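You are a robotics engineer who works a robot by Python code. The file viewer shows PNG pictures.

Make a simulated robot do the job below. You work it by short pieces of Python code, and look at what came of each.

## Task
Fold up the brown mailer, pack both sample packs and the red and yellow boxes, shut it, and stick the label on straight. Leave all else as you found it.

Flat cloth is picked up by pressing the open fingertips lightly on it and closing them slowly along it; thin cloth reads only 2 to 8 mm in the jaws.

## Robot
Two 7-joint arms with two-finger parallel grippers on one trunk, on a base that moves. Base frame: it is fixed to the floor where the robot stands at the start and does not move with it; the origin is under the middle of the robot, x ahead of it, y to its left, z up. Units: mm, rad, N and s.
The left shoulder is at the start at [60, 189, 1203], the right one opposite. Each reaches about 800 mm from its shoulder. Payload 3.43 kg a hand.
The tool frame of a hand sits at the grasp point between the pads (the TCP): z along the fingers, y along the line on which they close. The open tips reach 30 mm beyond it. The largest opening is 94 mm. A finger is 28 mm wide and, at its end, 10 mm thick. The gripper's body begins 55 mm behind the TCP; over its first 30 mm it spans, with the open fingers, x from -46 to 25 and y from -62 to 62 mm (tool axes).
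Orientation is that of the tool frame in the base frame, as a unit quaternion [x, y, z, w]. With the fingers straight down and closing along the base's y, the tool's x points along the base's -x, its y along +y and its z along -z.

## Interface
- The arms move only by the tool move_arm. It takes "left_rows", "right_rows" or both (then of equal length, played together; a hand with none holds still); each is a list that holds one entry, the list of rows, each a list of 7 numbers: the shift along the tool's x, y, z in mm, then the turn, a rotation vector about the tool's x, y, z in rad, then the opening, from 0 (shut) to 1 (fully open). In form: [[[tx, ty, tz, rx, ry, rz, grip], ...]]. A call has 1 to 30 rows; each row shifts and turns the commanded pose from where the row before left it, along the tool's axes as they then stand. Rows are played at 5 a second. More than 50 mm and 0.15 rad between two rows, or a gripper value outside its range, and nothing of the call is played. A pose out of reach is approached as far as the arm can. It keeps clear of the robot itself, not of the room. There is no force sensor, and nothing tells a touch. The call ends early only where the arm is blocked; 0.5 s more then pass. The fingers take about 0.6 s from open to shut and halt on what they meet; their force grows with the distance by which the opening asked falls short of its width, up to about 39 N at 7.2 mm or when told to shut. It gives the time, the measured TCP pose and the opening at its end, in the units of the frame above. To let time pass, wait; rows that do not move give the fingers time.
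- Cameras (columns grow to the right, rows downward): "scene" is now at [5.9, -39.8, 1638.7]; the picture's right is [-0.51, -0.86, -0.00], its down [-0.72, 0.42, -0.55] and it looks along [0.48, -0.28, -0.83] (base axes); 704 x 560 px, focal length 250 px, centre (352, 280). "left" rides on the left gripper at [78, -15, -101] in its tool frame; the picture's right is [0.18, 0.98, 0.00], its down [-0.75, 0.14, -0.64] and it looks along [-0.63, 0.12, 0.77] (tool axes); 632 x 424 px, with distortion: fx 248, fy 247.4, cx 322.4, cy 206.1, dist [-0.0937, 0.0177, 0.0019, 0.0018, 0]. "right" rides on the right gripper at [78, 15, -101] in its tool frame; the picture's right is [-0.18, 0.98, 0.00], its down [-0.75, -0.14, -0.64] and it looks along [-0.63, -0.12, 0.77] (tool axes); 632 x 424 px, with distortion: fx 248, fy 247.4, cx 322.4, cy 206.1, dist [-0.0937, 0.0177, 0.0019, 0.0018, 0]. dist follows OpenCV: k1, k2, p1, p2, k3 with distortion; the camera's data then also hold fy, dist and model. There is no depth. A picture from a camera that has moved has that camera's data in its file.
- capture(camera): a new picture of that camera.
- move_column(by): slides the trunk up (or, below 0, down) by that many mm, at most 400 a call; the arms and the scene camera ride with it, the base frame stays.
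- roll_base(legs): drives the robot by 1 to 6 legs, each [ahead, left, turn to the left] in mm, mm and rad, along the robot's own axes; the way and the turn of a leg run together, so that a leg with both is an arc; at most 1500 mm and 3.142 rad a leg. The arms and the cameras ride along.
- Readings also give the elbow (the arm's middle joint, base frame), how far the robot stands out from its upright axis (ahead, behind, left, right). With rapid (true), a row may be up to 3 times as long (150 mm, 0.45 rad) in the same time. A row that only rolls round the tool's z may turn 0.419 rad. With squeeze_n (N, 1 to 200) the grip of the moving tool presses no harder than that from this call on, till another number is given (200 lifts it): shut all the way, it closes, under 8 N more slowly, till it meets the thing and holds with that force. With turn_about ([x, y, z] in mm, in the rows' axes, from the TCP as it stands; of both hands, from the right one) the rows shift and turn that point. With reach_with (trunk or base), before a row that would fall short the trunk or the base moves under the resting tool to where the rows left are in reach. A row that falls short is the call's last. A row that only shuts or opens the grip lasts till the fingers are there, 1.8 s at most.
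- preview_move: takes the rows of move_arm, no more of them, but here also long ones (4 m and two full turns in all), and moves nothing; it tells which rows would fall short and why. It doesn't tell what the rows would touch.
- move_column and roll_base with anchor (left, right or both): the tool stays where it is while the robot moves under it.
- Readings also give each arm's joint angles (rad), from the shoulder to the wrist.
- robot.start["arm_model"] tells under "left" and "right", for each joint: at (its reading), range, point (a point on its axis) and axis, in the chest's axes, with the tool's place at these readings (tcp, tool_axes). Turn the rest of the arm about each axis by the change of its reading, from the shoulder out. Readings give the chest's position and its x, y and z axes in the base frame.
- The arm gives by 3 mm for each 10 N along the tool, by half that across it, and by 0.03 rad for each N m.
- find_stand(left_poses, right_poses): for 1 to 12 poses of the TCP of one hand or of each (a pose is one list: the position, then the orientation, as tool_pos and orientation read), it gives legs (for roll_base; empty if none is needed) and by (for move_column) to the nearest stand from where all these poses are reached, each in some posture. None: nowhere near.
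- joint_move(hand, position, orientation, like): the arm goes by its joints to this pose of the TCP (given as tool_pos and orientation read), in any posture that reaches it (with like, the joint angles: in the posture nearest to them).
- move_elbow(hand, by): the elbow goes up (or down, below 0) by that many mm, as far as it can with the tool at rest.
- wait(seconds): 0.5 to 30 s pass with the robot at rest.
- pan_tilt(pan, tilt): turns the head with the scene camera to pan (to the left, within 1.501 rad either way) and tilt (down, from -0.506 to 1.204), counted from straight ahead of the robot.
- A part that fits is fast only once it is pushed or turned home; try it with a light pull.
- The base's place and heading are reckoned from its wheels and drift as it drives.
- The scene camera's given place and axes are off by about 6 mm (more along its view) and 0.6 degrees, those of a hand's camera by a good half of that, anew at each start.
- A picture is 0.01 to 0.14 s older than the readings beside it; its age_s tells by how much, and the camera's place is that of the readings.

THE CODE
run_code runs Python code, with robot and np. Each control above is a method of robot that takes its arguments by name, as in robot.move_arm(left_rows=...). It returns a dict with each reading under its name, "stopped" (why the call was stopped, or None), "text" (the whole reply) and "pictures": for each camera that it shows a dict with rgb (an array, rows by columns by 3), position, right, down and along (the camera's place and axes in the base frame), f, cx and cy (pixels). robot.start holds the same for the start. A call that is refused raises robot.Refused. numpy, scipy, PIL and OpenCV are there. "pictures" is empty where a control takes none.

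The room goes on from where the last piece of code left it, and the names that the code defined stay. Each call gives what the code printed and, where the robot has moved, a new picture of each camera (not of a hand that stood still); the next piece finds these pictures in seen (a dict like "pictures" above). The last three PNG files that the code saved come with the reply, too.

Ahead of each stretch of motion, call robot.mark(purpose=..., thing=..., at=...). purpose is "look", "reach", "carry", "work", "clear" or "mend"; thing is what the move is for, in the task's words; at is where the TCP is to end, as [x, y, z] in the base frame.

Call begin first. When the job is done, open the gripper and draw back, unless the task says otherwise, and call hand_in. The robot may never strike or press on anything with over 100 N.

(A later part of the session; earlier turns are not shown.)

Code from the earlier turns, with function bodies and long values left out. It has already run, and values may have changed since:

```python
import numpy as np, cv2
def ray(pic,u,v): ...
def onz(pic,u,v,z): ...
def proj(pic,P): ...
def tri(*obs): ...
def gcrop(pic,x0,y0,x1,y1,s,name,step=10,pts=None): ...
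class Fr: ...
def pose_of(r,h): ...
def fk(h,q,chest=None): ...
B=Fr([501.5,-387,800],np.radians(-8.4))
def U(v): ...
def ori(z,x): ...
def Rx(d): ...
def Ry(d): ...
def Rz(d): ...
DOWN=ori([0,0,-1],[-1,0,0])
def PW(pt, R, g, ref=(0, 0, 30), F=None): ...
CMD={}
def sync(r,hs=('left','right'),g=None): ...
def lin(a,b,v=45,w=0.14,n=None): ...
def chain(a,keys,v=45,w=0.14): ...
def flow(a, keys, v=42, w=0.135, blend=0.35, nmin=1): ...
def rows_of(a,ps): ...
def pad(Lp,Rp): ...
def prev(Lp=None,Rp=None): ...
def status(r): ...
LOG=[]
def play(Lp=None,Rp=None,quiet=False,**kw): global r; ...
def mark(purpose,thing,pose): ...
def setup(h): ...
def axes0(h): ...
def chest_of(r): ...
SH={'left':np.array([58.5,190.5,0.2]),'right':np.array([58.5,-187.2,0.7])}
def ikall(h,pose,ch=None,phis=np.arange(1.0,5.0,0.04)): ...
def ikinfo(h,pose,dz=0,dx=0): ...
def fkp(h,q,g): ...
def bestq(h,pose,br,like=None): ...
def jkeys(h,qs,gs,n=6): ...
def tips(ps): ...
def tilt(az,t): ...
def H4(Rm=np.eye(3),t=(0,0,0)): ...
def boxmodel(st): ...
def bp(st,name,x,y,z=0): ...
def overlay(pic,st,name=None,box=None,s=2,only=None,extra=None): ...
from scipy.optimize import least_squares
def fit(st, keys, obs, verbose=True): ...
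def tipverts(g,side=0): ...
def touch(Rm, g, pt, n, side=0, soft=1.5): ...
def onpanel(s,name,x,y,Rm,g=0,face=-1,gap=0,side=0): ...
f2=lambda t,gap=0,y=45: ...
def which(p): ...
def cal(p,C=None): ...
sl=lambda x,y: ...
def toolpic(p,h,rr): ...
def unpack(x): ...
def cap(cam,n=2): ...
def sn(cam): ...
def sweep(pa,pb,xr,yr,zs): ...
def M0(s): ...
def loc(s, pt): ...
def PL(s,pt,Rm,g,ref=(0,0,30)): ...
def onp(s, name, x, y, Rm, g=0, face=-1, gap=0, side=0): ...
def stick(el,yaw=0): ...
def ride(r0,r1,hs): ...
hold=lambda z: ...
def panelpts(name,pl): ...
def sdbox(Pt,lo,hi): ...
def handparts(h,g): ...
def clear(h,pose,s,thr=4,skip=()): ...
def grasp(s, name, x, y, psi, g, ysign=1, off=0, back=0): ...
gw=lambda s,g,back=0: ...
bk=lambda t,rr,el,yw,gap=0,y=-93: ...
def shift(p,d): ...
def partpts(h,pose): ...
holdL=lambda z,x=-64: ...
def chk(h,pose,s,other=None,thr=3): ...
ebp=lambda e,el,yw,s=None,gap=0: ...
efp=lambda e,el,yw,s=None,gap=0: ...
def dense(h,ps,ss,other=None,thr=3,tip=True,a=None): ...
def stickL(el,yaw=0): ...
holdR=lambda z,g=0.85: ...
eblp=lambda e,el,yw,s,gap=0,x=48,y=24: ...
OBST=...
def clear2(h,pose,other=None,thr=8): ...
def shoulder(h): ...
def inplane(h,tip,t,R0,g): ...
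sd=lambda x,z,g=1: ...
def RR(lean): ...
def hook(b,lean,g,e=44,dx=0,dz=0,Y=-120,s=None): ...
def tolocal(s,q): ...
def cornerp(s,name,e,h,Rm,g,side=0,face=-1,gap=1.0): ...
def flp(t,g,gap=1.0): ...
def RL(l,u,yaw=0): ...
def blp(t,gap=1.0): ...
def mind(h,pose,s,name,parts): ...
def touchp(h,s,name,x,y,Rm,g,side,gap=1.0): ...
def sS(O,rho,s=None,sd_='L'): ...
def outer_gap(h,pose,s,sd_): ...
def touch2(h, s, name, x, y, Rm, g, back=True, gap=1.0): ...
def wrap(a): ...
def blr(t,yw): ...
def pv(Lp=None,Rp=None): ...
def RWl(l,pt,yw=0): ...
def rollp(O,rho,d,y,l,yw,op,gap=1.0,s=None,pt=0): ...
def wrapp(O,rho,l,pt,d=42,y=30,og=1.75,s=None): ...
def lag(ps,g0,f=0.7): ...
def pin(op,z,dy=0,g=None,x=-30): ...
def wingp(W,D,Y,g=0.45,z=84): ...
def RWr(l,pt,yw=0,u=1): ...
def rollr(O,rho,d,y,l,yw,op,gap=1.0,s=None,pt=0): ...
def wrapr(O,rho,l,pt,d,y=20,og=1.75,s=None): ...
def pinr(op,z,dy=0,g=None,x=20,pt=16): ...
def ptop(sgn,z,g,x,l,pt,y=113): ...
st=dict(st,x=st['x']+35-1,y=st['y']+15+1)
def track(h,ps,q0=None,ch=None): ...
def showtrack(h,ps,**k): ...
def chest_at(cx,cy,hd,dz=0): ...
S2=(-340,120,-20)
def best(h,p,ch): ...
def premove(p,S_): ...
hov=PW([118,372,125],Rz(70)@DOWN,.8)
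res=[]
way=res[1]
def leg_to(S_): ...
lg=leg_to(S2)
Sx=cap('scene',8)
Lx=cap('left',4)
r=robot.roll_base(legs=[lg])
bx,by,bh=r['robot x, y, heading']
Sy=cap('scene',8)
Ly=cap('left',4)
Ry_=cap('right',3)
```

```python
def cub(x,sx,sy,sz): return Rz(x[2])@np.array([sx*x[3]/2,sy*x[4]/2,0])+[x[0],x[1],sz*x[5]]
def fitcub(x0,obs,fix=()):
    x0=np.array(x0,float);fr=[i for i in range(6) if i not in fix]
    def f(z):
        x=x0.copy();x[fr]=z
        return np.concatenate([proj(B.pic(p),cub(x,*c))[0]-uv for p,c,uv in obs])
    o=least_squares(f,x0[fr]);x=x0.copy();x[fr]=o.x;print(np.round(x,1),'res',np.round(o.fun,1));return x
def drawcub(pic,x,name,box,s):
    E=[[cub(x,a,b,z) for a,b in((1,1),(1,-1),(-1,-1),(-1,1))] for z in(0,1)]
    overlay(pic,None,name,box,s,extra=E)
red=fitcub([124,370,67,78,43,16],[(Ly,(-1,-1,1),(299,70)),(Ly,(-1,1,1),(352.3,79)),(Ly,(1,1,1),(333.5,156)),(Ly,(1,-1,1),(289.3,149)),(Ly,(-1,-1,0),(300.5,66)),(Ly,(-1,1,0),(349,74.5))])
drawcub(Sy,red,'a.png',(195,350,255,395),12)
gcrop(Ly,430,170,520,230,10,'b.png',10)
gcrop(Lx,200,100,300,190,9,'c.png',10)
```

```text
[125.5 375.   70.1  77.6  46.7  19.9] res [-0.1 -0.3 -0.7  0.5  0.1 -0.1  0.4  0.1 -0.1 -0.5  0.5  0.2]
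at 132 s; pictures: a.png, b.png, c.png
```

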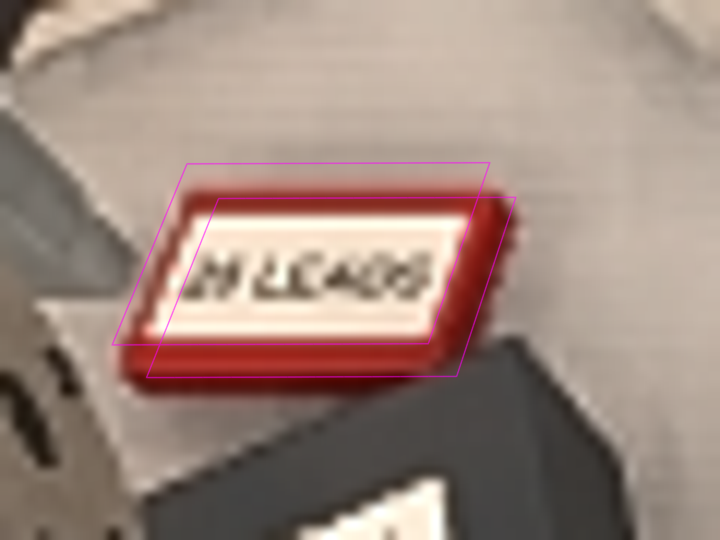

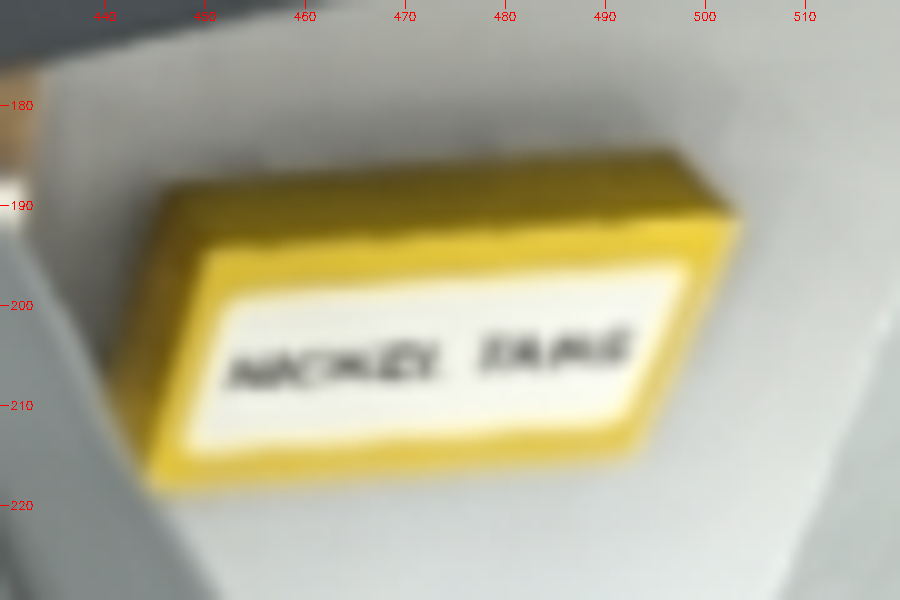

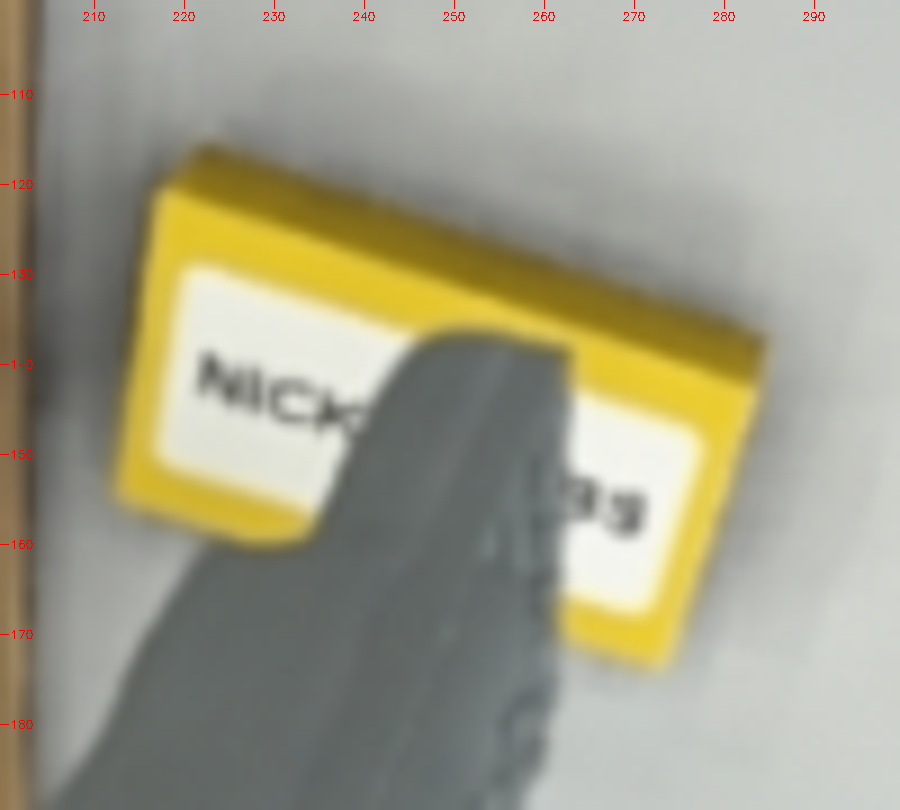

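```python
oR=[(Ly,(-1,-1,1),(299,70)),(Ly,(-1,1,1),(352.3,79)),(Ly,(1,1,1),(333.5,156)),(Ly,(1,-1,1),(289.3,149)),(Ly,(-1,-1,0),(300.5,66)),(Ly,(-1,1,0),(349,74.5))]
red=fitcub(red,oR+[(Sy,(1,-1,1),(210.2,365.5)),(Sy,(-1,-1,1),(236,365.5)),(Sy,(1,1,1),(204.3,380.3)),(Sy,(-1,1,1),(231,380.3))])
oY1=[(Ly,(1,-1,1),(450,194.5)),(Ly,(-1,-1,1),(503.5,190.7)),(Ly,(-1,1,1),(493.5,215.5)),(Ly,(1,1,1),(444,219)),(Ly,(1,-1,0),(445.5,188)),(Ly,(-1,-1,0),(497,184.5))]
oY2=[(Lx,(1,-1,1),(217,120)),(Lx,(-1,-1,1),(283.7,142.7)),(Lx,(-1,1,1),(274,174.5)),(Lx,(1,1,1),(211.7,155.3)),(Lx,(1,-1,0),(222,115)),(Lx,(-1,-1,0),(285,136.5))]
fitcub([-58,526,-3,74,42,16],oY1);fitcub([-58,526,-3,74,42,16],oY2);yel=fitcub([-58,526,-3,74,42,16],oY1+oY2)
```

```text
[125.9 377.4  70.3  80.8  47.6  11.8] res [ 0.3 -1.1 -0.9 -0.5  0.  -0.4  0.9  0.  -0.3  0.5  1.2  1.2 -0.4 -1.1 -0.1 -1.3 -0.7 -0.6 -0.2 -0.8]
[-51.9 522.4  -3.8  68.8  41.2  15. ] res [ 0.3  0.6  0.1  0.2 -0.5 -0.5 -0.5  0.1  0.2  0.   0.3 -0.5]
[-51.3 526.   -4.2  69.8  42.2  15.3] res [-0.1  0.3  0.1 -0.  -0.6 -0.1  0.3  0.  -0.3 -0.2  0.4  0. ]
[-51.8 524.7  -4.   69.5  41.8  15.2] res [-0.1  1.9  0.   1.6 -0.9  1.1 -1.1  1.5 -0.2  1.2  0.2  0.8  0.7 -0.6  0.7 -1.   0.1 -1.3  1.1 -1.   0.4 -0.9  1.  -0.9]
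at 132 s; pictures: none, as the robot has not moved
```

```python
red=np.array([126,376,70.2,79,47,15.])
Rg=Rz(red[2])@DOWN
gp=lambda z,g:PW([red[0],red[1],z],Rg,g)
dn=[gp(85,.76),gp(45,.76),gp(17,.76),gp(4.5,.76)]
dense('left',dn,st,CMD['right'],thr=3)
mark('reach','red box',dn[-1])
play(dn+[gp(4.5,.76),gp(4.5,0)],squeeze_n=15)
pl_=cap('left',2)
Rp_=Rz(st['yaw'])@DOWN
def boxp(x,y,z,g,Rm=DOWN): return PL(st,[x,y,z],Rm,g)
k=[gp(70,0),PW([95,350,118],Rz(62)@DOWN,0),PW([0,280,120],Rz(35)@DOWN,0),PW([-32,160,116],Rz(12)@DOWN,0),boxp(20,-55,108,0),boxp(27,-62,45,0)]
car=flow(CMD['left'],k,blend=0.35)+[boxp(27,-62,19,0),boxp(27,-62,8,0)]
def wide(ps,g): return [(p[0],p[1],g) for p in ps]
dense('left',wide(car,.55),st,CMD['right'],thr=8,a=gp(4.5,.55));print(len(car),pv(car));print(np.round(tips(car)))
```

```text
left tip [126.6 375.5   3.4] err [ 0.6 -0.5 -1.1] rot [-0.1  0.1  0.2] w 47.4 q [0.632, 0.787, 0.066, 2.019, 0.014, 0.271, 0.934]
right tip [-107.4 -225.   132.3] err [ 1.1  2.4 -0.4] rot [0.  0.1 0.2] w 0.0 q [0.096, 0.365, -0.166, 2.519, -0.353, 0.367, 0.284]
t 135.7 chest z 1101.3 stopped None
 row 18 {'base/tip+': 5.0, 'base/tip-': 5.0}
19 every row is in reach
[[126. 376.  43.]
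 [119. 370.  79.]
 [100. 354. 107.]
 [ 76. 336. 118.]
 [ 51. 317. 119.]
 [ 25. 298. 119.]
 [  2. 275. 120.]
 [-10. 241. 119.]
 [-21. 203. 117.]
 [-29. 165. 116.]
 [-27. 126. 115.]
 [-21.  87. 113.]
 [-16.  48. 112.]
 [-10.   9. 110.]
 [ -4. -28. 107.]
 [  1. -46.  83.]
 [  5. -50.  45.]
 [  5. -50.  19.]
 [  5. -50.   8.]]
at 136 s; pictures: scene, left
```

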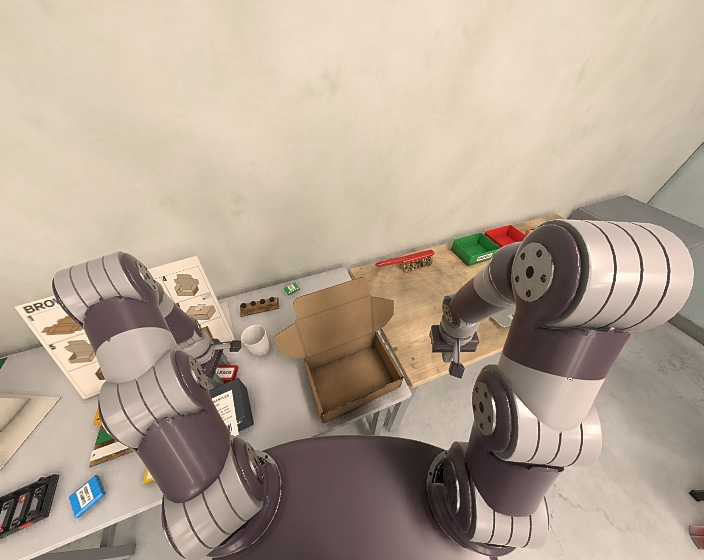

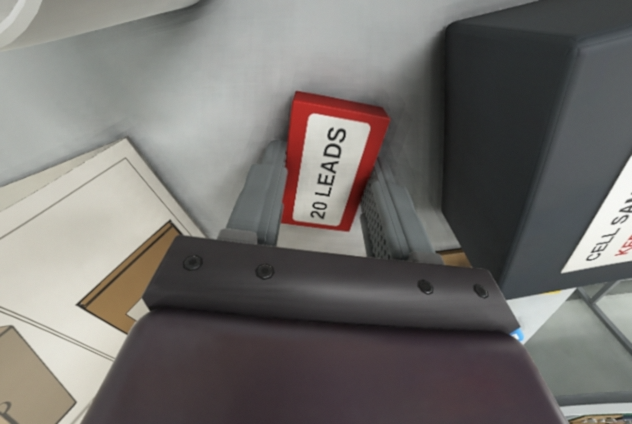

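```python
car[-1]=boxp(27,-62,7.2,0)
mark('carry','red box',car[-1])
play(car)
pl_=cap('left',3);overlay(pl_,st,'b.png',(0,0,632,424),1.6,only=['base','B','IR','IL','F'])
```

```text
left tip [  4.7 -51.1   7.7] err [-0.7 -0.6  0.5] rot [-0.1 -0.   0.1] w 47.4 q [-0.616, 0.672, 0.356, 1.688, 0.0, 0.422, 1.035]
right tip [-107.7 -227.4  131.9] err [ 0.7 -0.1 -0.8] rot [0.1 0.  0.3] w 0.0 q [0.096, 0.375, -0.195, 2.532, -0.347, 0.372, 0.279]
t 140.5 chest z 1098.7 stopped None
at 141 s; pictures: scene, left, b.png
```

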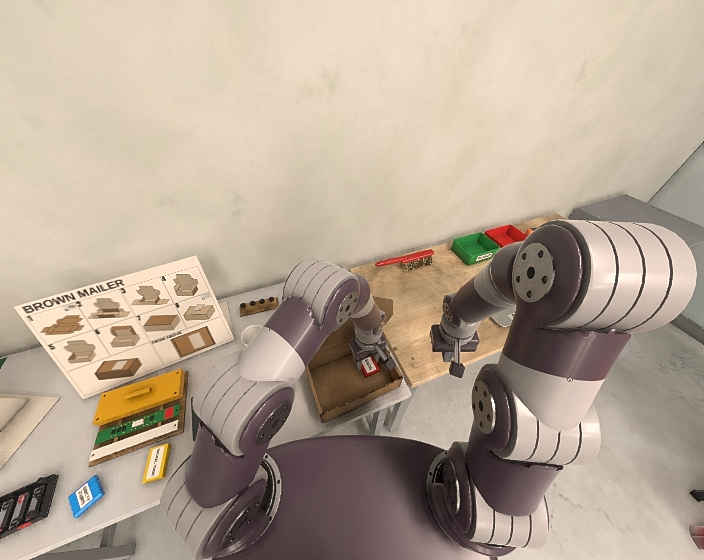

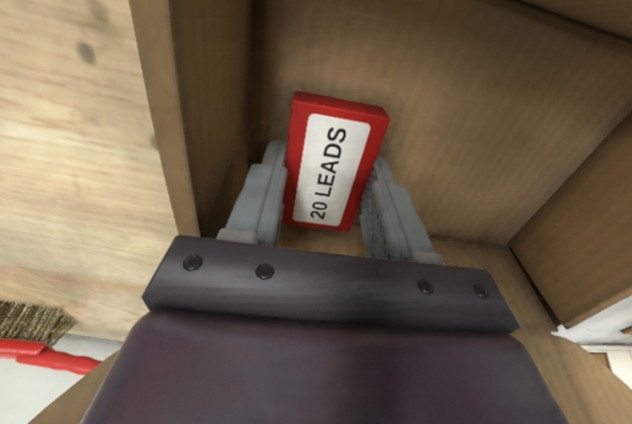

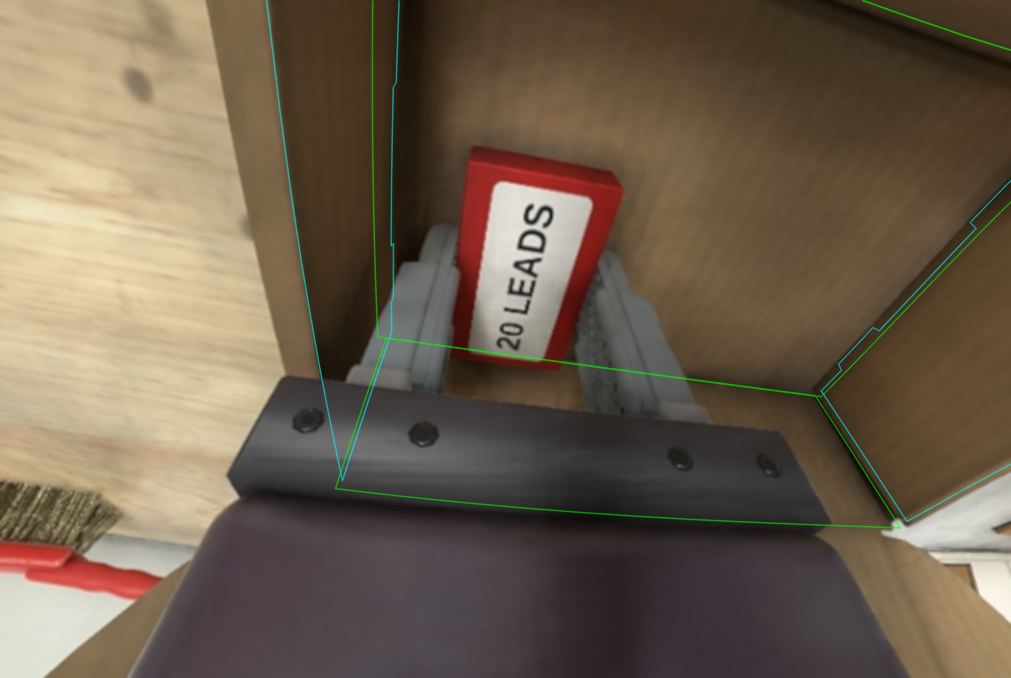

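```python
Sz=cap('scene',8)
yel=np.array([-52,523,-4,69.5,41.5,15.])
gp=lambda z,g:PW([yel[0],yel[1],z],Rz(yel[2])@DOWN,g)
rel=[boxp(27,-62,7.2,0.62)]
k=[boxp(26,-61,70,0.62),boxp(10,-30,112,0.64),PW([-45,200,120],Rz(0)@DOWN,0.7),PW([-52,480,118],Rz(-4)@DOWN,0.72),gp(80,0.72),gp(40,0.72)]
way=flow(rel[-1],k,v=46,blend=0.35)+[gp(16,.72),gp(5,.72)]
dense('left',way,st,CMD['right'],thr=8,a=rel[-1]);t=pv(rel+way);print(len(way),t)
if 'every row' in t:
    mark('clear','red box',way[2]);play(rel+way[:3],quiet=True) if False else None
    mark('reach','yellow box',way[-1])
    play(rel+way+[gp(5,.72),gp(5,0)])
    gcrop(Sz,55,460,125,530,13,'a.png',10)
```

```text
row 0 {'SR/fin-': 5.0, 'IR/fin-': 5.0}
 row 17 {'bench/tip+': 5.0, 'bench/tip-': 5.0}
18 every row is in reach
left tip [-50.3 523.5   4.3] err [ 1.8  0.5 -0.7] rot [-0.   0.2  0.1] w 41.4 q [1.318, 0.436, 0.555, 1.983, -0.028, 0.171, -1.005]
right tip [-108.3 -224.7  132.9] err [0.2 2.7 0.2] rot [0.  0.1 0.2] w 0.0 q [0.096, 0.377, -0.195, 2.531, -0.346, 0.374, 0.279]
t 147.8 chest z 1100.0 stopped None
at 148 s; pictures: scene, left, a.png
```

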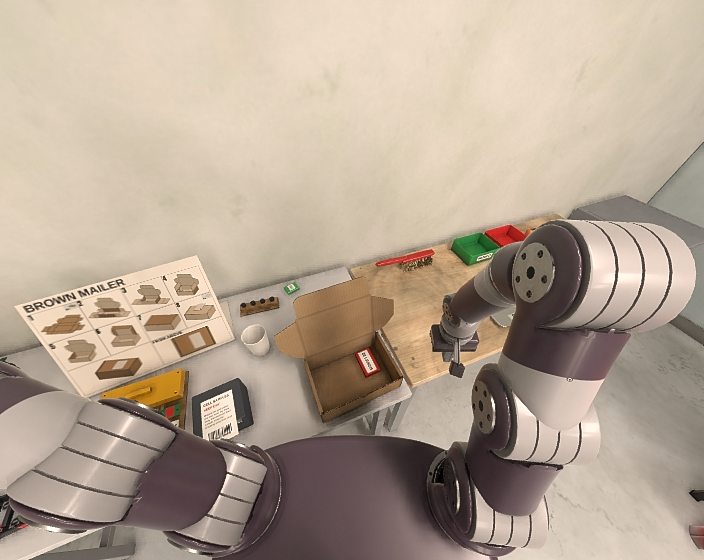

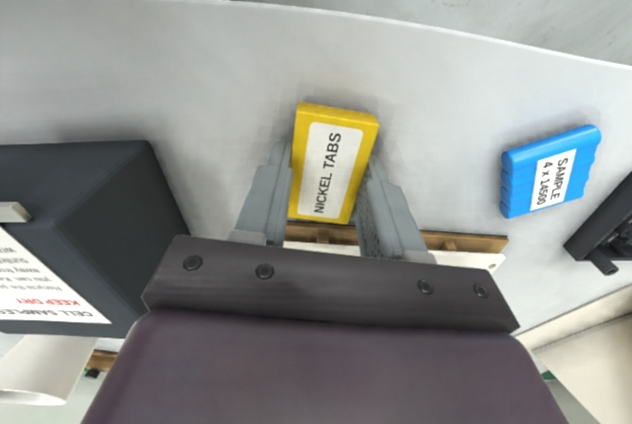

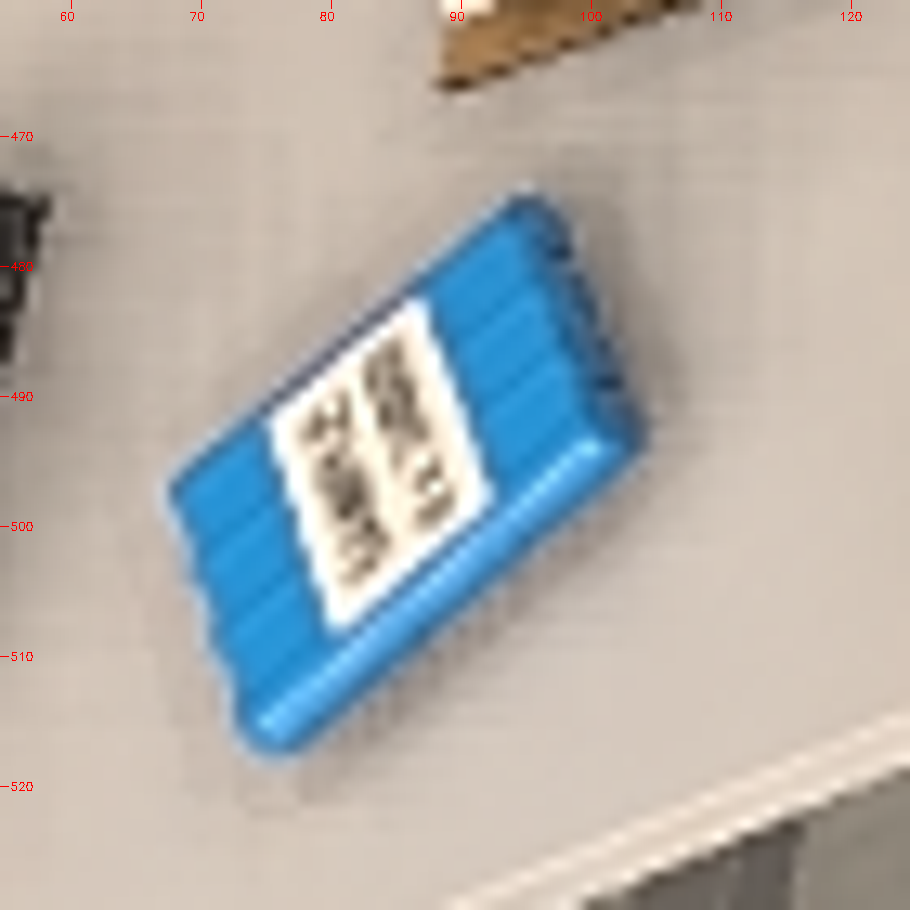

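```python
Lz=cap('left',4);Sw=cap('scene',8)
k=[gp(60,0),PW([-54,490,116],Rz(-4)@DOWN,0),PW([-55,200,120],Rz(0)@DOWN,0),boxp(-27,0,112,0),boxp(-27,-10,45,0)]
car=flow(CMD['left'],k,v=46,blend=0.35)+[boxp(-27,-10,19,0),boxp(-27,-10,7.8,0)]
dense('left',wide(car,.5),st,CMD['right'],thr=8,a=gp(5,.5));t=pv(car);print(len(car),t)
print(tolocal(st,onz(B.pic(Sw),368.5,362.5,18)))
if 'every row' in t:
    mark('carry','yellow box',car[-1]);play(car)
gcrop(Lz,485,110,615,230,8,'a.png',10)
```

```text
row 16 {'base/tip+': 5.0, 'base/tip-': 5.0, 'bench/tip+': 8.0, 'bench/tip-': 8.0}
17 left hand would fall short: row 7, 8, 9, 10, 11, 12, 13, 14, 15, 16, 17 (row 7: the arm would meet the robot's body; short by 8.0 mm and 0.0 rad; another posture of the arm reaches the last pose; with reach_with the robot looks for a place from which the rows are in reach)
[ 17.4 -64.2  18. ]
at 148 s; pictures: scene, a.png
```

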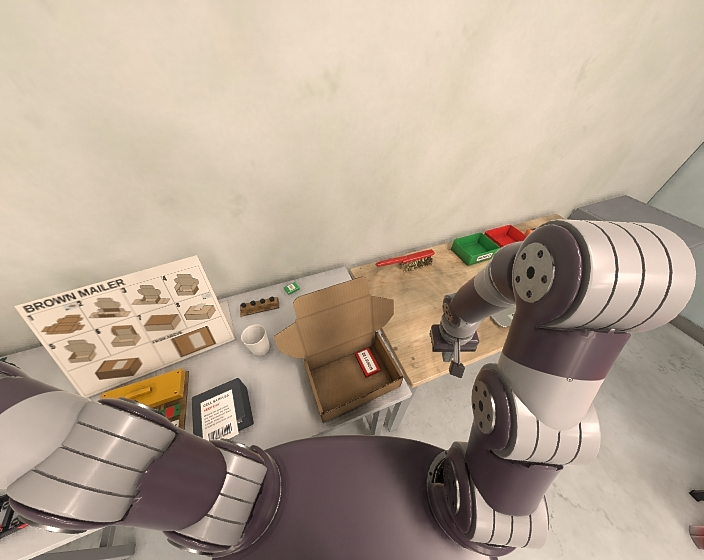

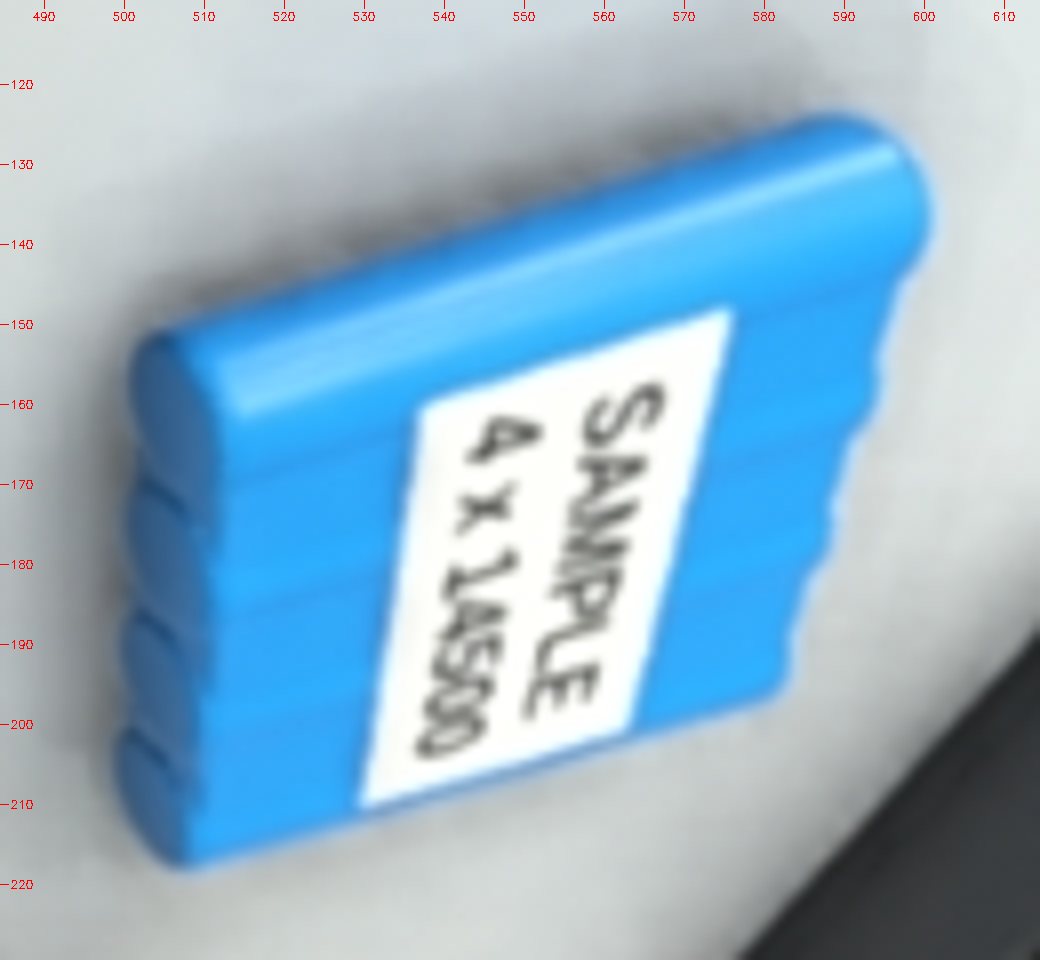

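```python
k=[gp(60,0),PW([-44,490,118],Rz(-4)@DOWN,0),PW([-5,330,124],Rz(-1)@DOWN,0),PW([-15,190,120],Rz(2)@DOWN,0),boxp(-27,6,112,0),boxp(-27,-2,45,0)]
car=flow(CMD['left'],k,v=46,blend=0.35)+[boxp(-27,-2,19,0),boxp(-27,-2,7.8,0)]
dense('left',wide(car,.5),st,CMD['right'],thr=8,a=gp(5,.5));t=pv(car);print(len(car),t)
if 'every row' in t:
    mark('carry','yellow box',car[-1]);play(car)
P=np.array([onz(B.pic(Lz),u,v,14.5) for u,v in((536.7,160.3),(576.3,147.7),(563,201),(529,210.7))]);print(np.round(P,1),P.mean(0))
print(np.degrees(np.arctan2(*(P[3]-P[0]+P[2]-P[1])[[1,0]])),np.degrees(np.arctan2(*(P[1]-P[0]+P[2]-P[3])[[1,0]])))
P=np.array([onz(B.pic(Sz),u,v,14.5) for u,v in((80.3,508),(75.3,491.5),(87,482.3),(92.5,497.3))]);print(np.round(P,1),P.mean(0))
```

```text
row 16 {'base/tip+': 5.0, 'base/tip-': 5.0, 'bench/tip+': 8.0, 'bench/tip-': 8.0}
17 every row is in reach
left tip [-52.5   3.5   9.4] err [-0.2 -2.5  1.6] rot [ 0.  0. -0.] w 41.4 q [-0.667, 0.471, 0.531, 1.913, 0.0, 0.225, 1.082]
right tip [-107.5 -225.8  133.3] err [1.  1.6 0.6] rot [0.  0.1 0.2] w 0.0 q [0.096, 0.382, -0.192, 2.532, -0.358, 0.361, 0.29]
t 151.7 chest z 1101.7 stopped None
[[-78.9 646.5  14.5]
 [-90.3 666.1  14.5]
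 [-52.9 688.   14.5]
 [-41.7 668.   14.5]] [-65.9 667.2  14.5]
30.180223609420928 119.76396628824476
[[-95.4 660.1  14.5]
 [-58.7 680.9  14.5]
 [-48.5 661.8  14.5]
 [-83.7 641.1  14.5]] [-71.6 661.   14.5]
at 152 s; pictures: scene, left
```

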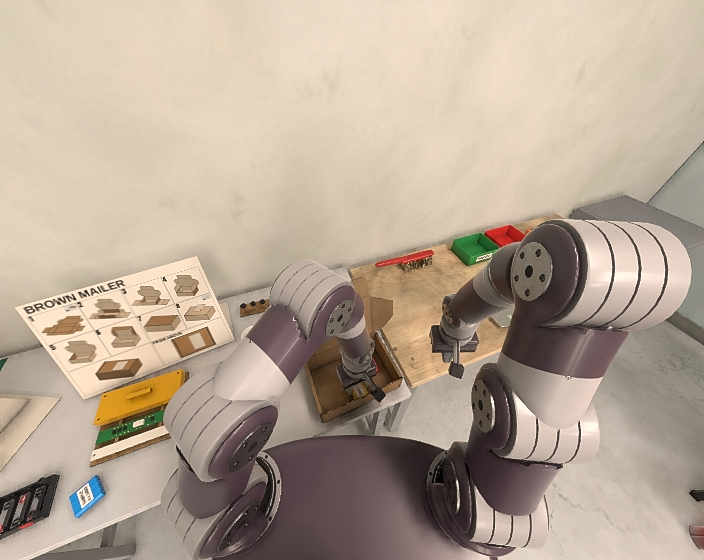

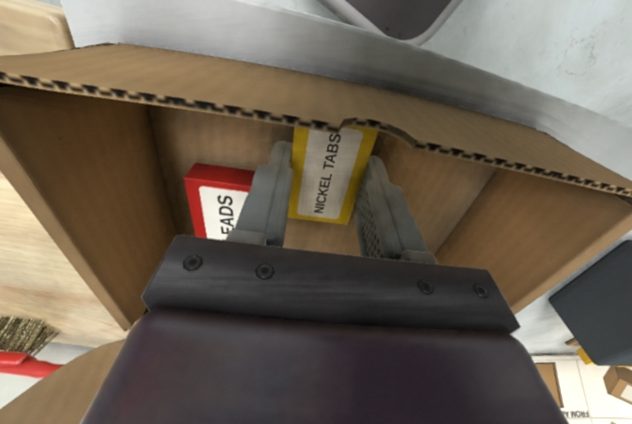

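```python
blue=np.array([-66.5,666,30])
gp=lambda z,g:PW([blue[0],blue[1],z],Rz(blue[2])@DOWN,g)
rel=[boxp(-27,-2,7.8,0.54)]
k=[boxp(-27,-2,70,0.54),boxp(-22,20,112,0.58),PW([-12,200,122],Rz(8)@DOWN,0.66),PW([-5,340,124],Rz(15)@DOWN,0.7),PW([-55,625,112],Rz(29)@DOWN,0.73),gp(70,0.73),gp(40,0.73)]
way=flow(rel[-1],k,v=46,blend=0.35)+[gp(16,.73),gp(4.5,.73)]
dense('left',way,st,CMD['right'],thr=8,a=rel[-1]);t=pv(rel+way);print(len(way),t)
if 'every row' in t:
    mark('reach','blue sample pack',way[-1])
    play(rel+way+[gp(4.5,.73),gp(4.5,0)])
    Sw=cap('scene',8);overlay(Sw,st,'a.png',(270,270,420,430),6,only=['base','F','IL','IR','B'])
```

```text
row 19 {'bench/tip+': 4.0, 'bench/tip-': 4.0}
20 every row is in reach
left tip [-66.8 666.7   5.2] err [-0.1  0.9  0.7] rot [-0.4  0.4  0.1] w 50.5 q [1.546, 0.71, 0.396, 1.548, -0.005, 0.494, -0.665]
right tip [-107.7 -225.1  133.4] err [0.9 2.3 0.7] rot [0.  0.2 0.1] w 0.0 q [0.096, 0.384, -0.192, 2.532, -0.356, 0.361, 0.288]
t 157.7 chest z 1101.7 stopped None
at 158 s; pictures: scene, left, a.png
```

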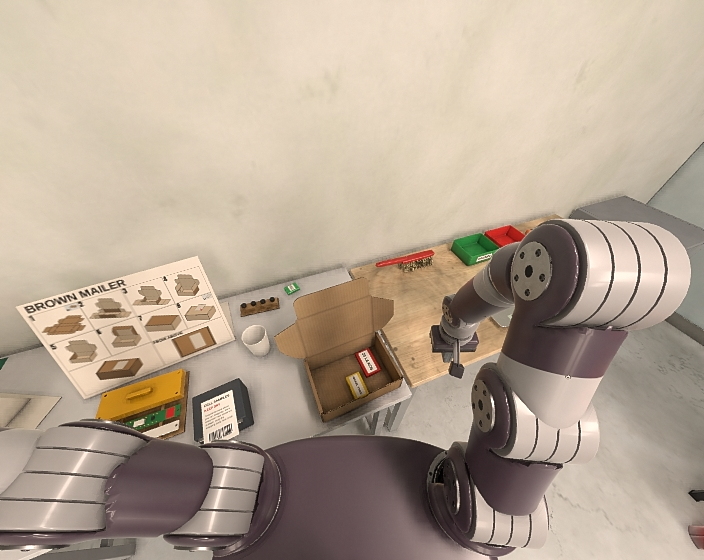

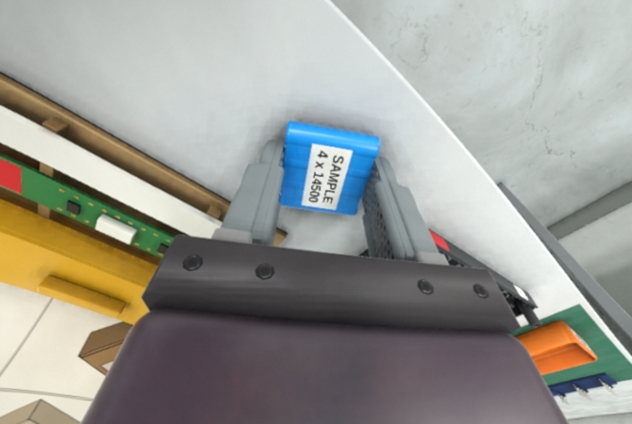

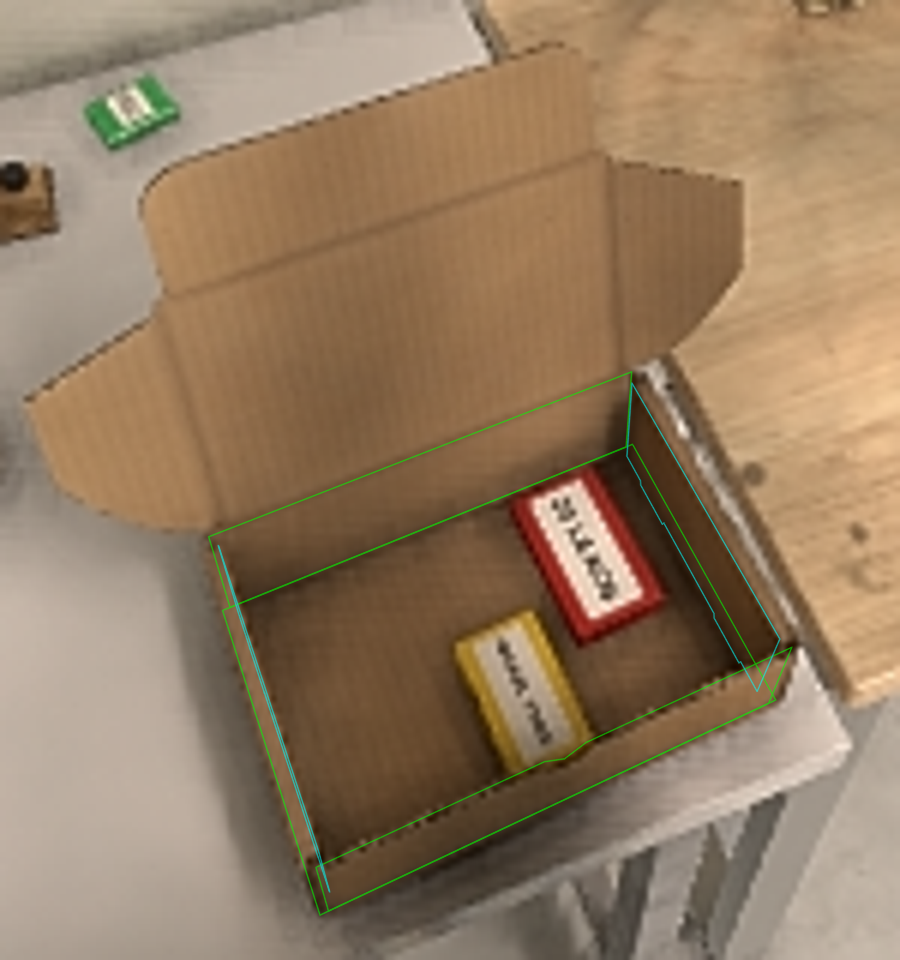

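```python
k=[gp(60,0),PW([-55,625,116],Rz(29)@DOWN,0),PW([-3,360,126],Rz(15)@DOWN,0),PW([-10,215,122],Rz(8)@DOWN,0),boxp(-28,68,112,0),boxp(-30,61,45,0)]
car=flow(CMD['left'],k,v=46,blend=0.35)+[boxp(-30,61,19,0),boxp(-30,61,8,0)]
dense('left',wide(car,.62),st,CMD['right'],thr=6,a=gp(5,.62));t=pv(car);print(len(car),t)
if 'every row' in t:
    mark('carry','blue sample pack',car[-1]);play(car)
gcrop(Sw,278,276,306,300,32,'a.png',5)
gcrop(Sx,343,255,371,279,32,'b.png',5)
```

```text
row 16 {'SL/fin+': 6.0, 'IL/fin+': 6.0}
 row 17 {'SL/fin+': 6.0, 'IL/fin+': 6.0}
 row 18 {'SL/fin+': 6.0, 'IL/fin+': 6.0, 'base/tip+': 5.0, 'base/tip-': 5.0}
19 every row is in reach
left tip [-59.1  67.8   9. ] err [ 0.4 -0.8  1. ] rot [-0.   0.2 -0. ] w 50.6 q [-0.555, 0.367, 0.599, 2.094, 0.045, 0.086, 0.927]
right tip [-108.7 -226.7  133. ] err [-0.2  0.7  0.3] rot [ 0.   0.1 -0. ] w 0.0 q [0.096, 0.379, -0.19, 2.531, -0.353, 0.367, 0.284]
t 162.5 chest z 1101.2 stopped None
at 163 s; pictures: scene, left, a.png, b.png
```

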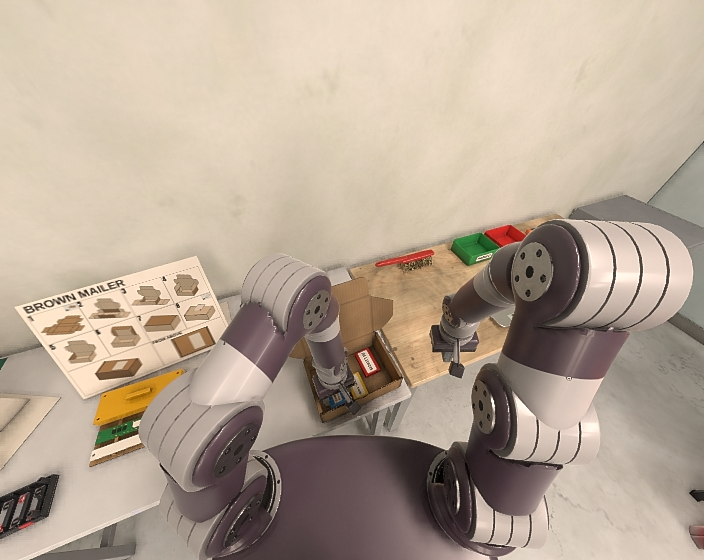

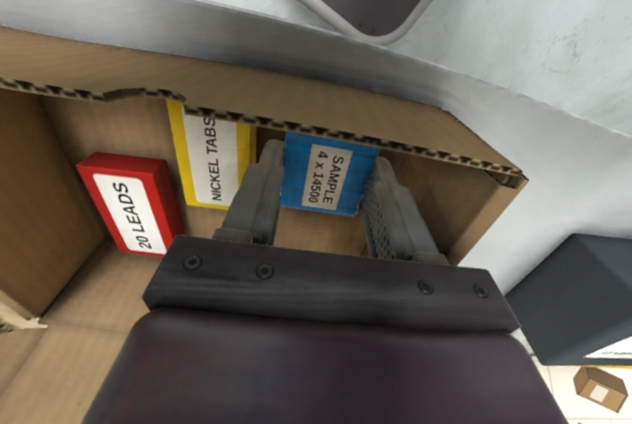

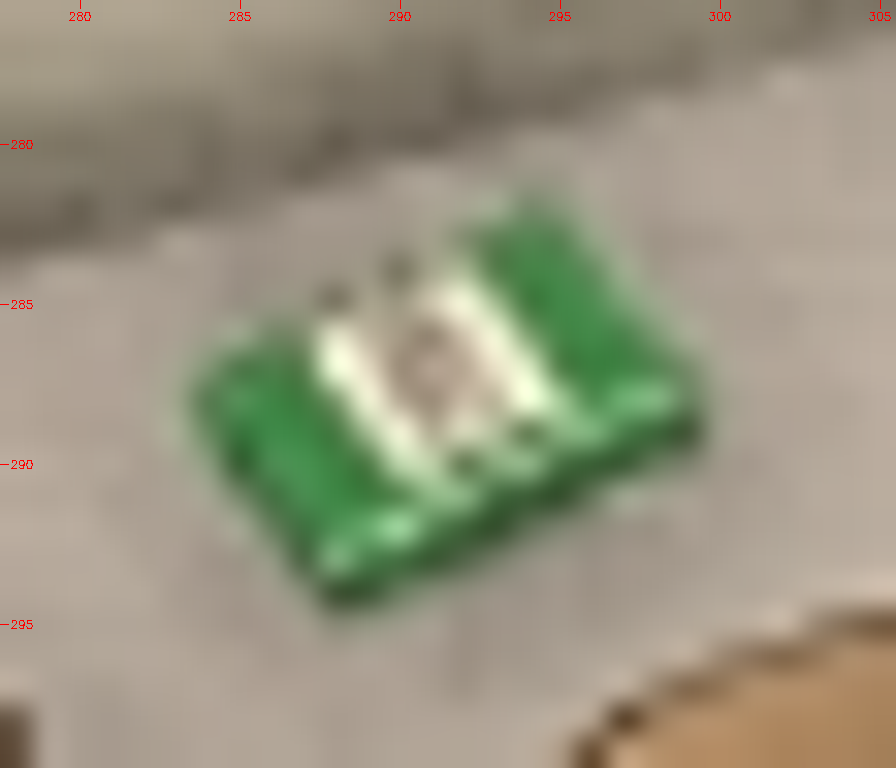

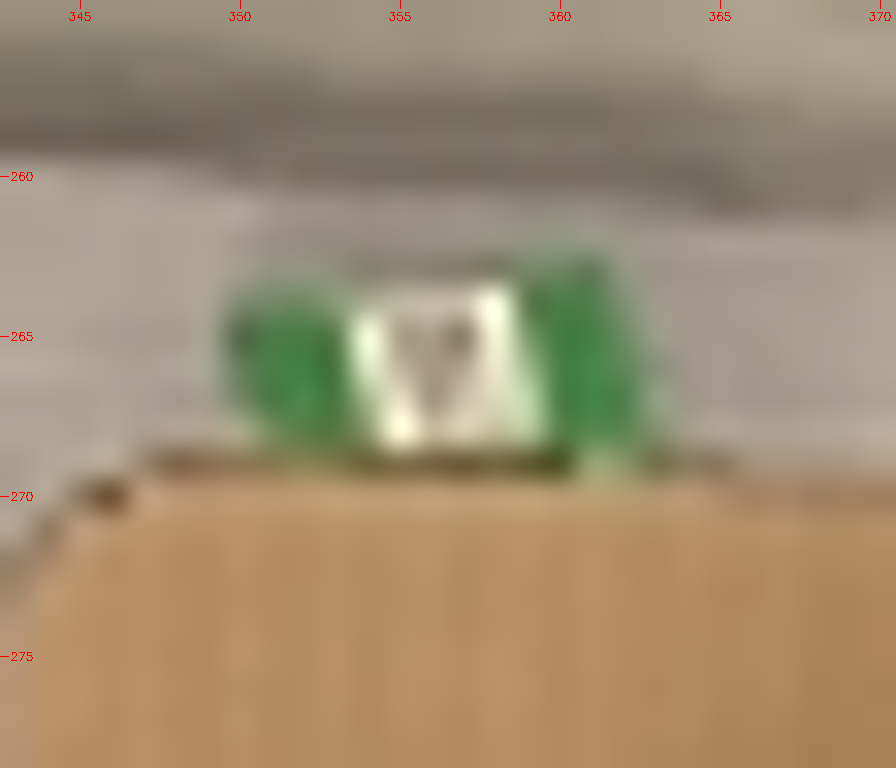

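```python
P=np.array([onz(B.pic(Sw),u,v,8) for u,v in((283.3,288),(294.3,282.3),(299.7,289),(288,294.5))]);print(np.round(P,1),P.mean(0))
print(np.degrees(np.arctan2(*(P[0]-P[1]+P[3]-P[2])[[1,0]])),np.degrees(np.arctan2(*(P[0]-P[3]+P[1]-P[2])[[1,0]])))
print('far table edge',onz(B.pic(Sw),290,280.6,0),onz(B.pic(Sw),300,277.5,0))
def armpts(h,q,ch=None):
    c,A=ch or chest_of(r);s=1 if h=='left' else -1;az=s*q[0];u=np.array([np.cos(az),np.sin(az),0]);z=np.array([0,0,1.]);ph=q[1]+q[2]+q[3]
    d=lambda a:u*np.sin(a)+z*np.cos(a)
    P0=np.array(SH[h],float);P1=P0+158.8*d(q[1]);P2=P1+162.5*d(q[1]+q[2]+0.2139);Wp=P2+270.4*d(ph)-35*d(ph+np.pi/2);F0=P2-35*d(ph+np.pi/2)
    return [B.b(c+A@p) for p in(P0,P1,P2,F0,Wp)]
def segd(Q,a,b):
    t=np.clip((Q-a)@(b-a)/((b-a)@(b-a)),0,1);return np.linalg.norm(Q-a-t[:,None]*(b-a),axis=1).min()
def armclear(h,q,s,ch=None,keys=('D','T','WL','WR')):
    P=armpts(h,q,ch);bm=boxmodel(s);o={}
    for k in keys:
        M,pl=bm[k];Q=panelpts(k,pl)@M[:3,:2].T+M[:3,3]
        o[k]=round(min(segd(Q,P[0],P[1])-65,segd(Q,P[1],P[2])-65,segd(Q,P[3],P[4])-48))
    return o
print(armpts('left',np.array(r['left_joint angles']))[2],B.b(r['left_elbow']))
for pt in(22,26,30,35):
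  for z in(5,50):
    p=PW([400,117,z],Rz(14)@Ry(-pt)@DOWN,.7);o=[x for x in ikall('left',p) if x[1][5]>0]
    if o:
        o.sort(key=lambda x:x[1][1:4].sum())
        print(pt,z,[(np.round(x[1],2).tolist(),armclear('left',x[1],st)) for x in(o[0],o[-1])])
```

```text
[[408.6 143.8   8. ]
 [424.7  96.5   8. ]
 [380.7  83.2   8. ]
 [367.9 132.1   8. ]] [395.5 113.9   8. ]
106.75960124359469 16.428125349837995
far table edge [448.6 111.3   0. ] [452.2  68.4   0. ]
[-93.2 114.8 511.3] [-93.8 112.6 508.8]
22 5 [([0.02, 1.29, 0.53, 0.06, -0.25, 0.95, 0.69], {'D': 14, 'T': 5, 'WL': 8, 'WR': 205}), ([0.02, 1.34, 0.03, 0.74, -0.31, 0.72, 0.78], {'D': 59, 'T': 17, 'WL': 64, 'WR': 214})]
22 50 [([0.02, 1.13, 0.55, 0.2, -0.25, 0.95, 0.69], {'D': 48, 'T': 18, 'WL': 50, 'WR': 217}), ([0.02, 1.44, -0.38, 1.02, -0.3, 0.76, 0.76], {'D': 90, 'T': 44, 'WL': 94, 'WR': 227})]
26 5 [([0.01, 1.17, 0.67, 0.12, -0.34, 0.82, 0.77], {'D': 25, 'T': 3, 'WL': 22, 'WR': 199}), ([0.01, 1.27, 0.09, 0.84, -0.44, 0.6, 0.91], {'D': 69, 'T': 24, 'WL': 75, 'WR': 206})]
26 50 [([0.01, 1.05, 0.74, 0.08, -0.31, 0.9, 0.74], {'D': 45, 'T': 16, 'WL': 46, 'WR': 207}), ([0.01, 1.41, -0.41, 1.16, -0.42, 0.64, 0.88], {'D': 100, 'T': 54, 'WL': 104, 'WR': 218})]
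30 5 [([-0.01, 1.1, 0.8, 0.1, -0.43, 0.74, 0.86], {'D': 30, 'T': -3, 'WL': 27, 'WR': 191}), ([-0.01, 1.26, 0.04, 0.98, -0.63, 0.5, 1.11], {'D': 78, 'T': 31, 'WL': 84, 'WR': 198})]
30 50 [([-0.01, 0.98, 0.87, 0.07, -0.4, 0.82, 0.82], {'D': 51, 'T': 10, 'WL': 51, 'WR': 199}), ([-0.01, 1.08, 0.23, 0.89, -0.55, 0.57, 1.02], {'D': 105, 'T': 49, 'WL': 110, 'WR': 208})]
35 5 [([-0.02, 1.04, 0.93, 0.08, -0.57, 0.66, 1.0], {'D': 25, 'T': -11, 'WL': 31, 'WR': 181}), ([-0.02, 1.23, 0.05, 1.07, -0.94, 0.43, 1.42], {'D': 76, 'T': 25, 'WL': 81, 'WR': 187})]
35 50 [([-0.02, 0.91, 1.0, 0.05, -0.52, 0.73, 0.93], {'D': 50, 'T': -1, 'WL': 55, 'WR': 188}), ([-0.02, 1.04, 0.25, 0.99, -0.81, 0.48, 1.28], {'D': 96, 'T': 41, 'WL': 102, 'WR': 195})]
at 163 s; pictures: none, as the robot has not moved
```

```python
tr_=tri((B.pic(Sx),292,213.5),(B.pic(Sy),196.5,256.5));br_=onz(B.pic(Sy),235,339.5,0);bl_=onz(B.pic(Sy),82,399,0);print(tr_,br_,bl_,onz(B.pic(Sx),296,289,0))
```

```text
(array([393.5, 357.3, 252.9]), [3.6, 3.6]) [235.3 334.6  -0. ] [183.9 753.6   0. ] [250.6 341.5   0. ]
at 163 s; pictures: none, as the robot has not moved
```

```python
br_=np.array([243,338,0.]);ey=U(bl_-np.array([235.3,334.6,0]));ez=tr_[0]-br_;ez=ez-ey*(ez@ey);Lb_=np.linalg.norm(ez);ez=U(ez);ex=np.cross(ey,ez)
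OBST['board']=(np.stack([ex,ey,ez],1),br_,(-5,-5,0),(8,425,Lb_));OBST['boardfoot']=(np.eye(3),np.array([340,345,0.]),(-95,-10,0),(95,300,40))
OBST['knobs']=(np.eye(3),np.array([352,248,0.]),(-35,-72,0),(35,72,48));OBST['wall']=(np.eye(3),np.array([450,0,0.]),(0,-900,-100),(100,900,900))
green=np.array([396,114,16.6]);PG=26
gp=lambda z,g,b=0:PW(np.array([green[0],green[1],z])-b*(Rz(green[2])@[1,0,0]),Rz(green[2])@Ry(-PG)@DOWN,g)
rel=[boxp(-30,61,8,0.61)]
k=[boxp(-30,61,70,0.61),boxp(-24,85,114,0.62),PW([-8,250,128],Rz(0)@DOWN,0.65),PW([120,272,132],Rz(-4)@Ry(-8)@DOWN,0.7),PW([265,250,128],Rz(-4)@Ry(-16)@DOWN,0.75),PW([350,150,100],Rz(10)@Ry(-24)@DOWN,0.78),gp(58,0.78,12)]
way=flow(rel[-1],k,v=46,blend=0.35)
dense('left',way+[gp(30,.78,4),gp(8,.78)],st,CMD['right'],thr=14,a=rel[-1]);t=pv(rel+way+[gp(8,.78)]);print(len(way),t)
for p,q in zip(way,track('left',way)): print(np.round(tips([p])[0]),np.round(q,2),armclear('left',q,st),clear2('left',p,thr=22))
```

```text
row 0 {'FL/tip+': 12.0, 'FL/fin+': 9.0, 'OL/fin+': 13.0, 'SL/fin+': 6.0, 'IL/tip+': 9.0, 'IL/fin+': 6.0, 'SL/tip+': 9.0}
 row 1 {'FL/tip+': 6.0, 'OL/tip+': 10.0, 'SL/tip+': 3.0, 'IL/tip+': 3.0}
 row 18 {'bench/tip+': 3.0, 'bench/tip-': 3.0}
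17 every row is in reach
[-59.  70.  52.] [-0.6  0.3  0.5  2.2 -0.   0.2  1. ] {'D': 106, 'T': 103, 'WL': 113, 'WR': 181} []
[-57.  82.  93.] [-0.5  0.1  0.4  2.2 -0.   0.3  0.9] {'D': 124, 'T': 110, 'WL': 130, 'WR': 203} []
[-49. 113. 115.] [-0.4  0.   0.4  2.3  0.   0.4  0.8] {'D': 131, 'T': 109, 'WL': 135, 'WR': 231} []
[-37. 154. 119.] [-0.2 -0.1  0.5  2.3  0.   0.4  0.6] {'D': 129, 'T': 106, 'WL': 133, 'WR': 259} []
[-24. 197. 123.] [-0.  -0.1  0.5  2.4  0.   0.4  0.4] {'D': 137, 'T': 114, 'WL': 137, 'WR': 290} []
[ -9. 236. 127.] [ 0.1 -0.1  0.5  2.4  0.   0.4  0.2] {'D': 151, 'T': 131, 'WL': 143, 'WR': 322} []
[ 25. 256. 129.] [ 0.3 -0.1  0.5  2.3 -0.   0.4  0.1] {'D': 155, 'T': 133, 'WL': 142, 'WR': 334} []
[ 70. 263. 130.] [0.3 0.  0.4 2.2 0.  0.4 0. ] {'D': 154, 'T': 129, 'WL': 140, 'WR': 337} []
[114. 269. 131.] [ 0.3  0.2  0.4  2.1  0.   0.4 -0.1] {'D': 157, 'T': 130, 'WL': 143, 'WR': 341} []
[159. 266. 131.] [ 0.3  0.2  0.4  1.9  0.   0.4 -0.1] {'D': 158, 'T': 128, 'WL': 146, 'WR': 339} []
[203. 259. 130.] [ 0.3  0.3  0.4  1.8  0.   0.4 -0. ] {'D': 161, 'T': 130, 'WL': 152, 'WR': 337} []
[247. 251. 128.] [ 0.3  0.4  0.3  1.6  0.   0.5 -0. ] {'D': 169, 'T': 136, 'WL': 163, 'WR': 335} []
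[282. 230. 122.] [ 0.2  0.5  0.3  1.5 -0.1  0.5  0.1] {'D': 163, 'T': 128, 'WL': 164, 'WR': 317} []
[310. 197. 113.] [ 0.2  0.6  0.3  1.4 -0.2  0.5  0.4] {'D': 151, 'T': 109, 'WL': 155, 'WR': 286} []
[338. 165. 103.] [ 0.1  0.8  0.2  1.3 -0.3  0.5  0.7] {'D': 143, 'T': 95, 'WL': 148, 'WR': 258} []
[362. 136.  85.] [ 0.   0.9  0.3  1.1 -0.4  0.6  0.8] {'D': 132, 'T': 77, 'WL': 137, 'WR': 232} []
[385. 111.  58.] [-0.   1.1  0.1  0.9 -0.5  0.7  1. ] {'D': 114, 'T': 55, 'WL': 120, 'WR': 207} []
at 163 s; pictures: scene
```

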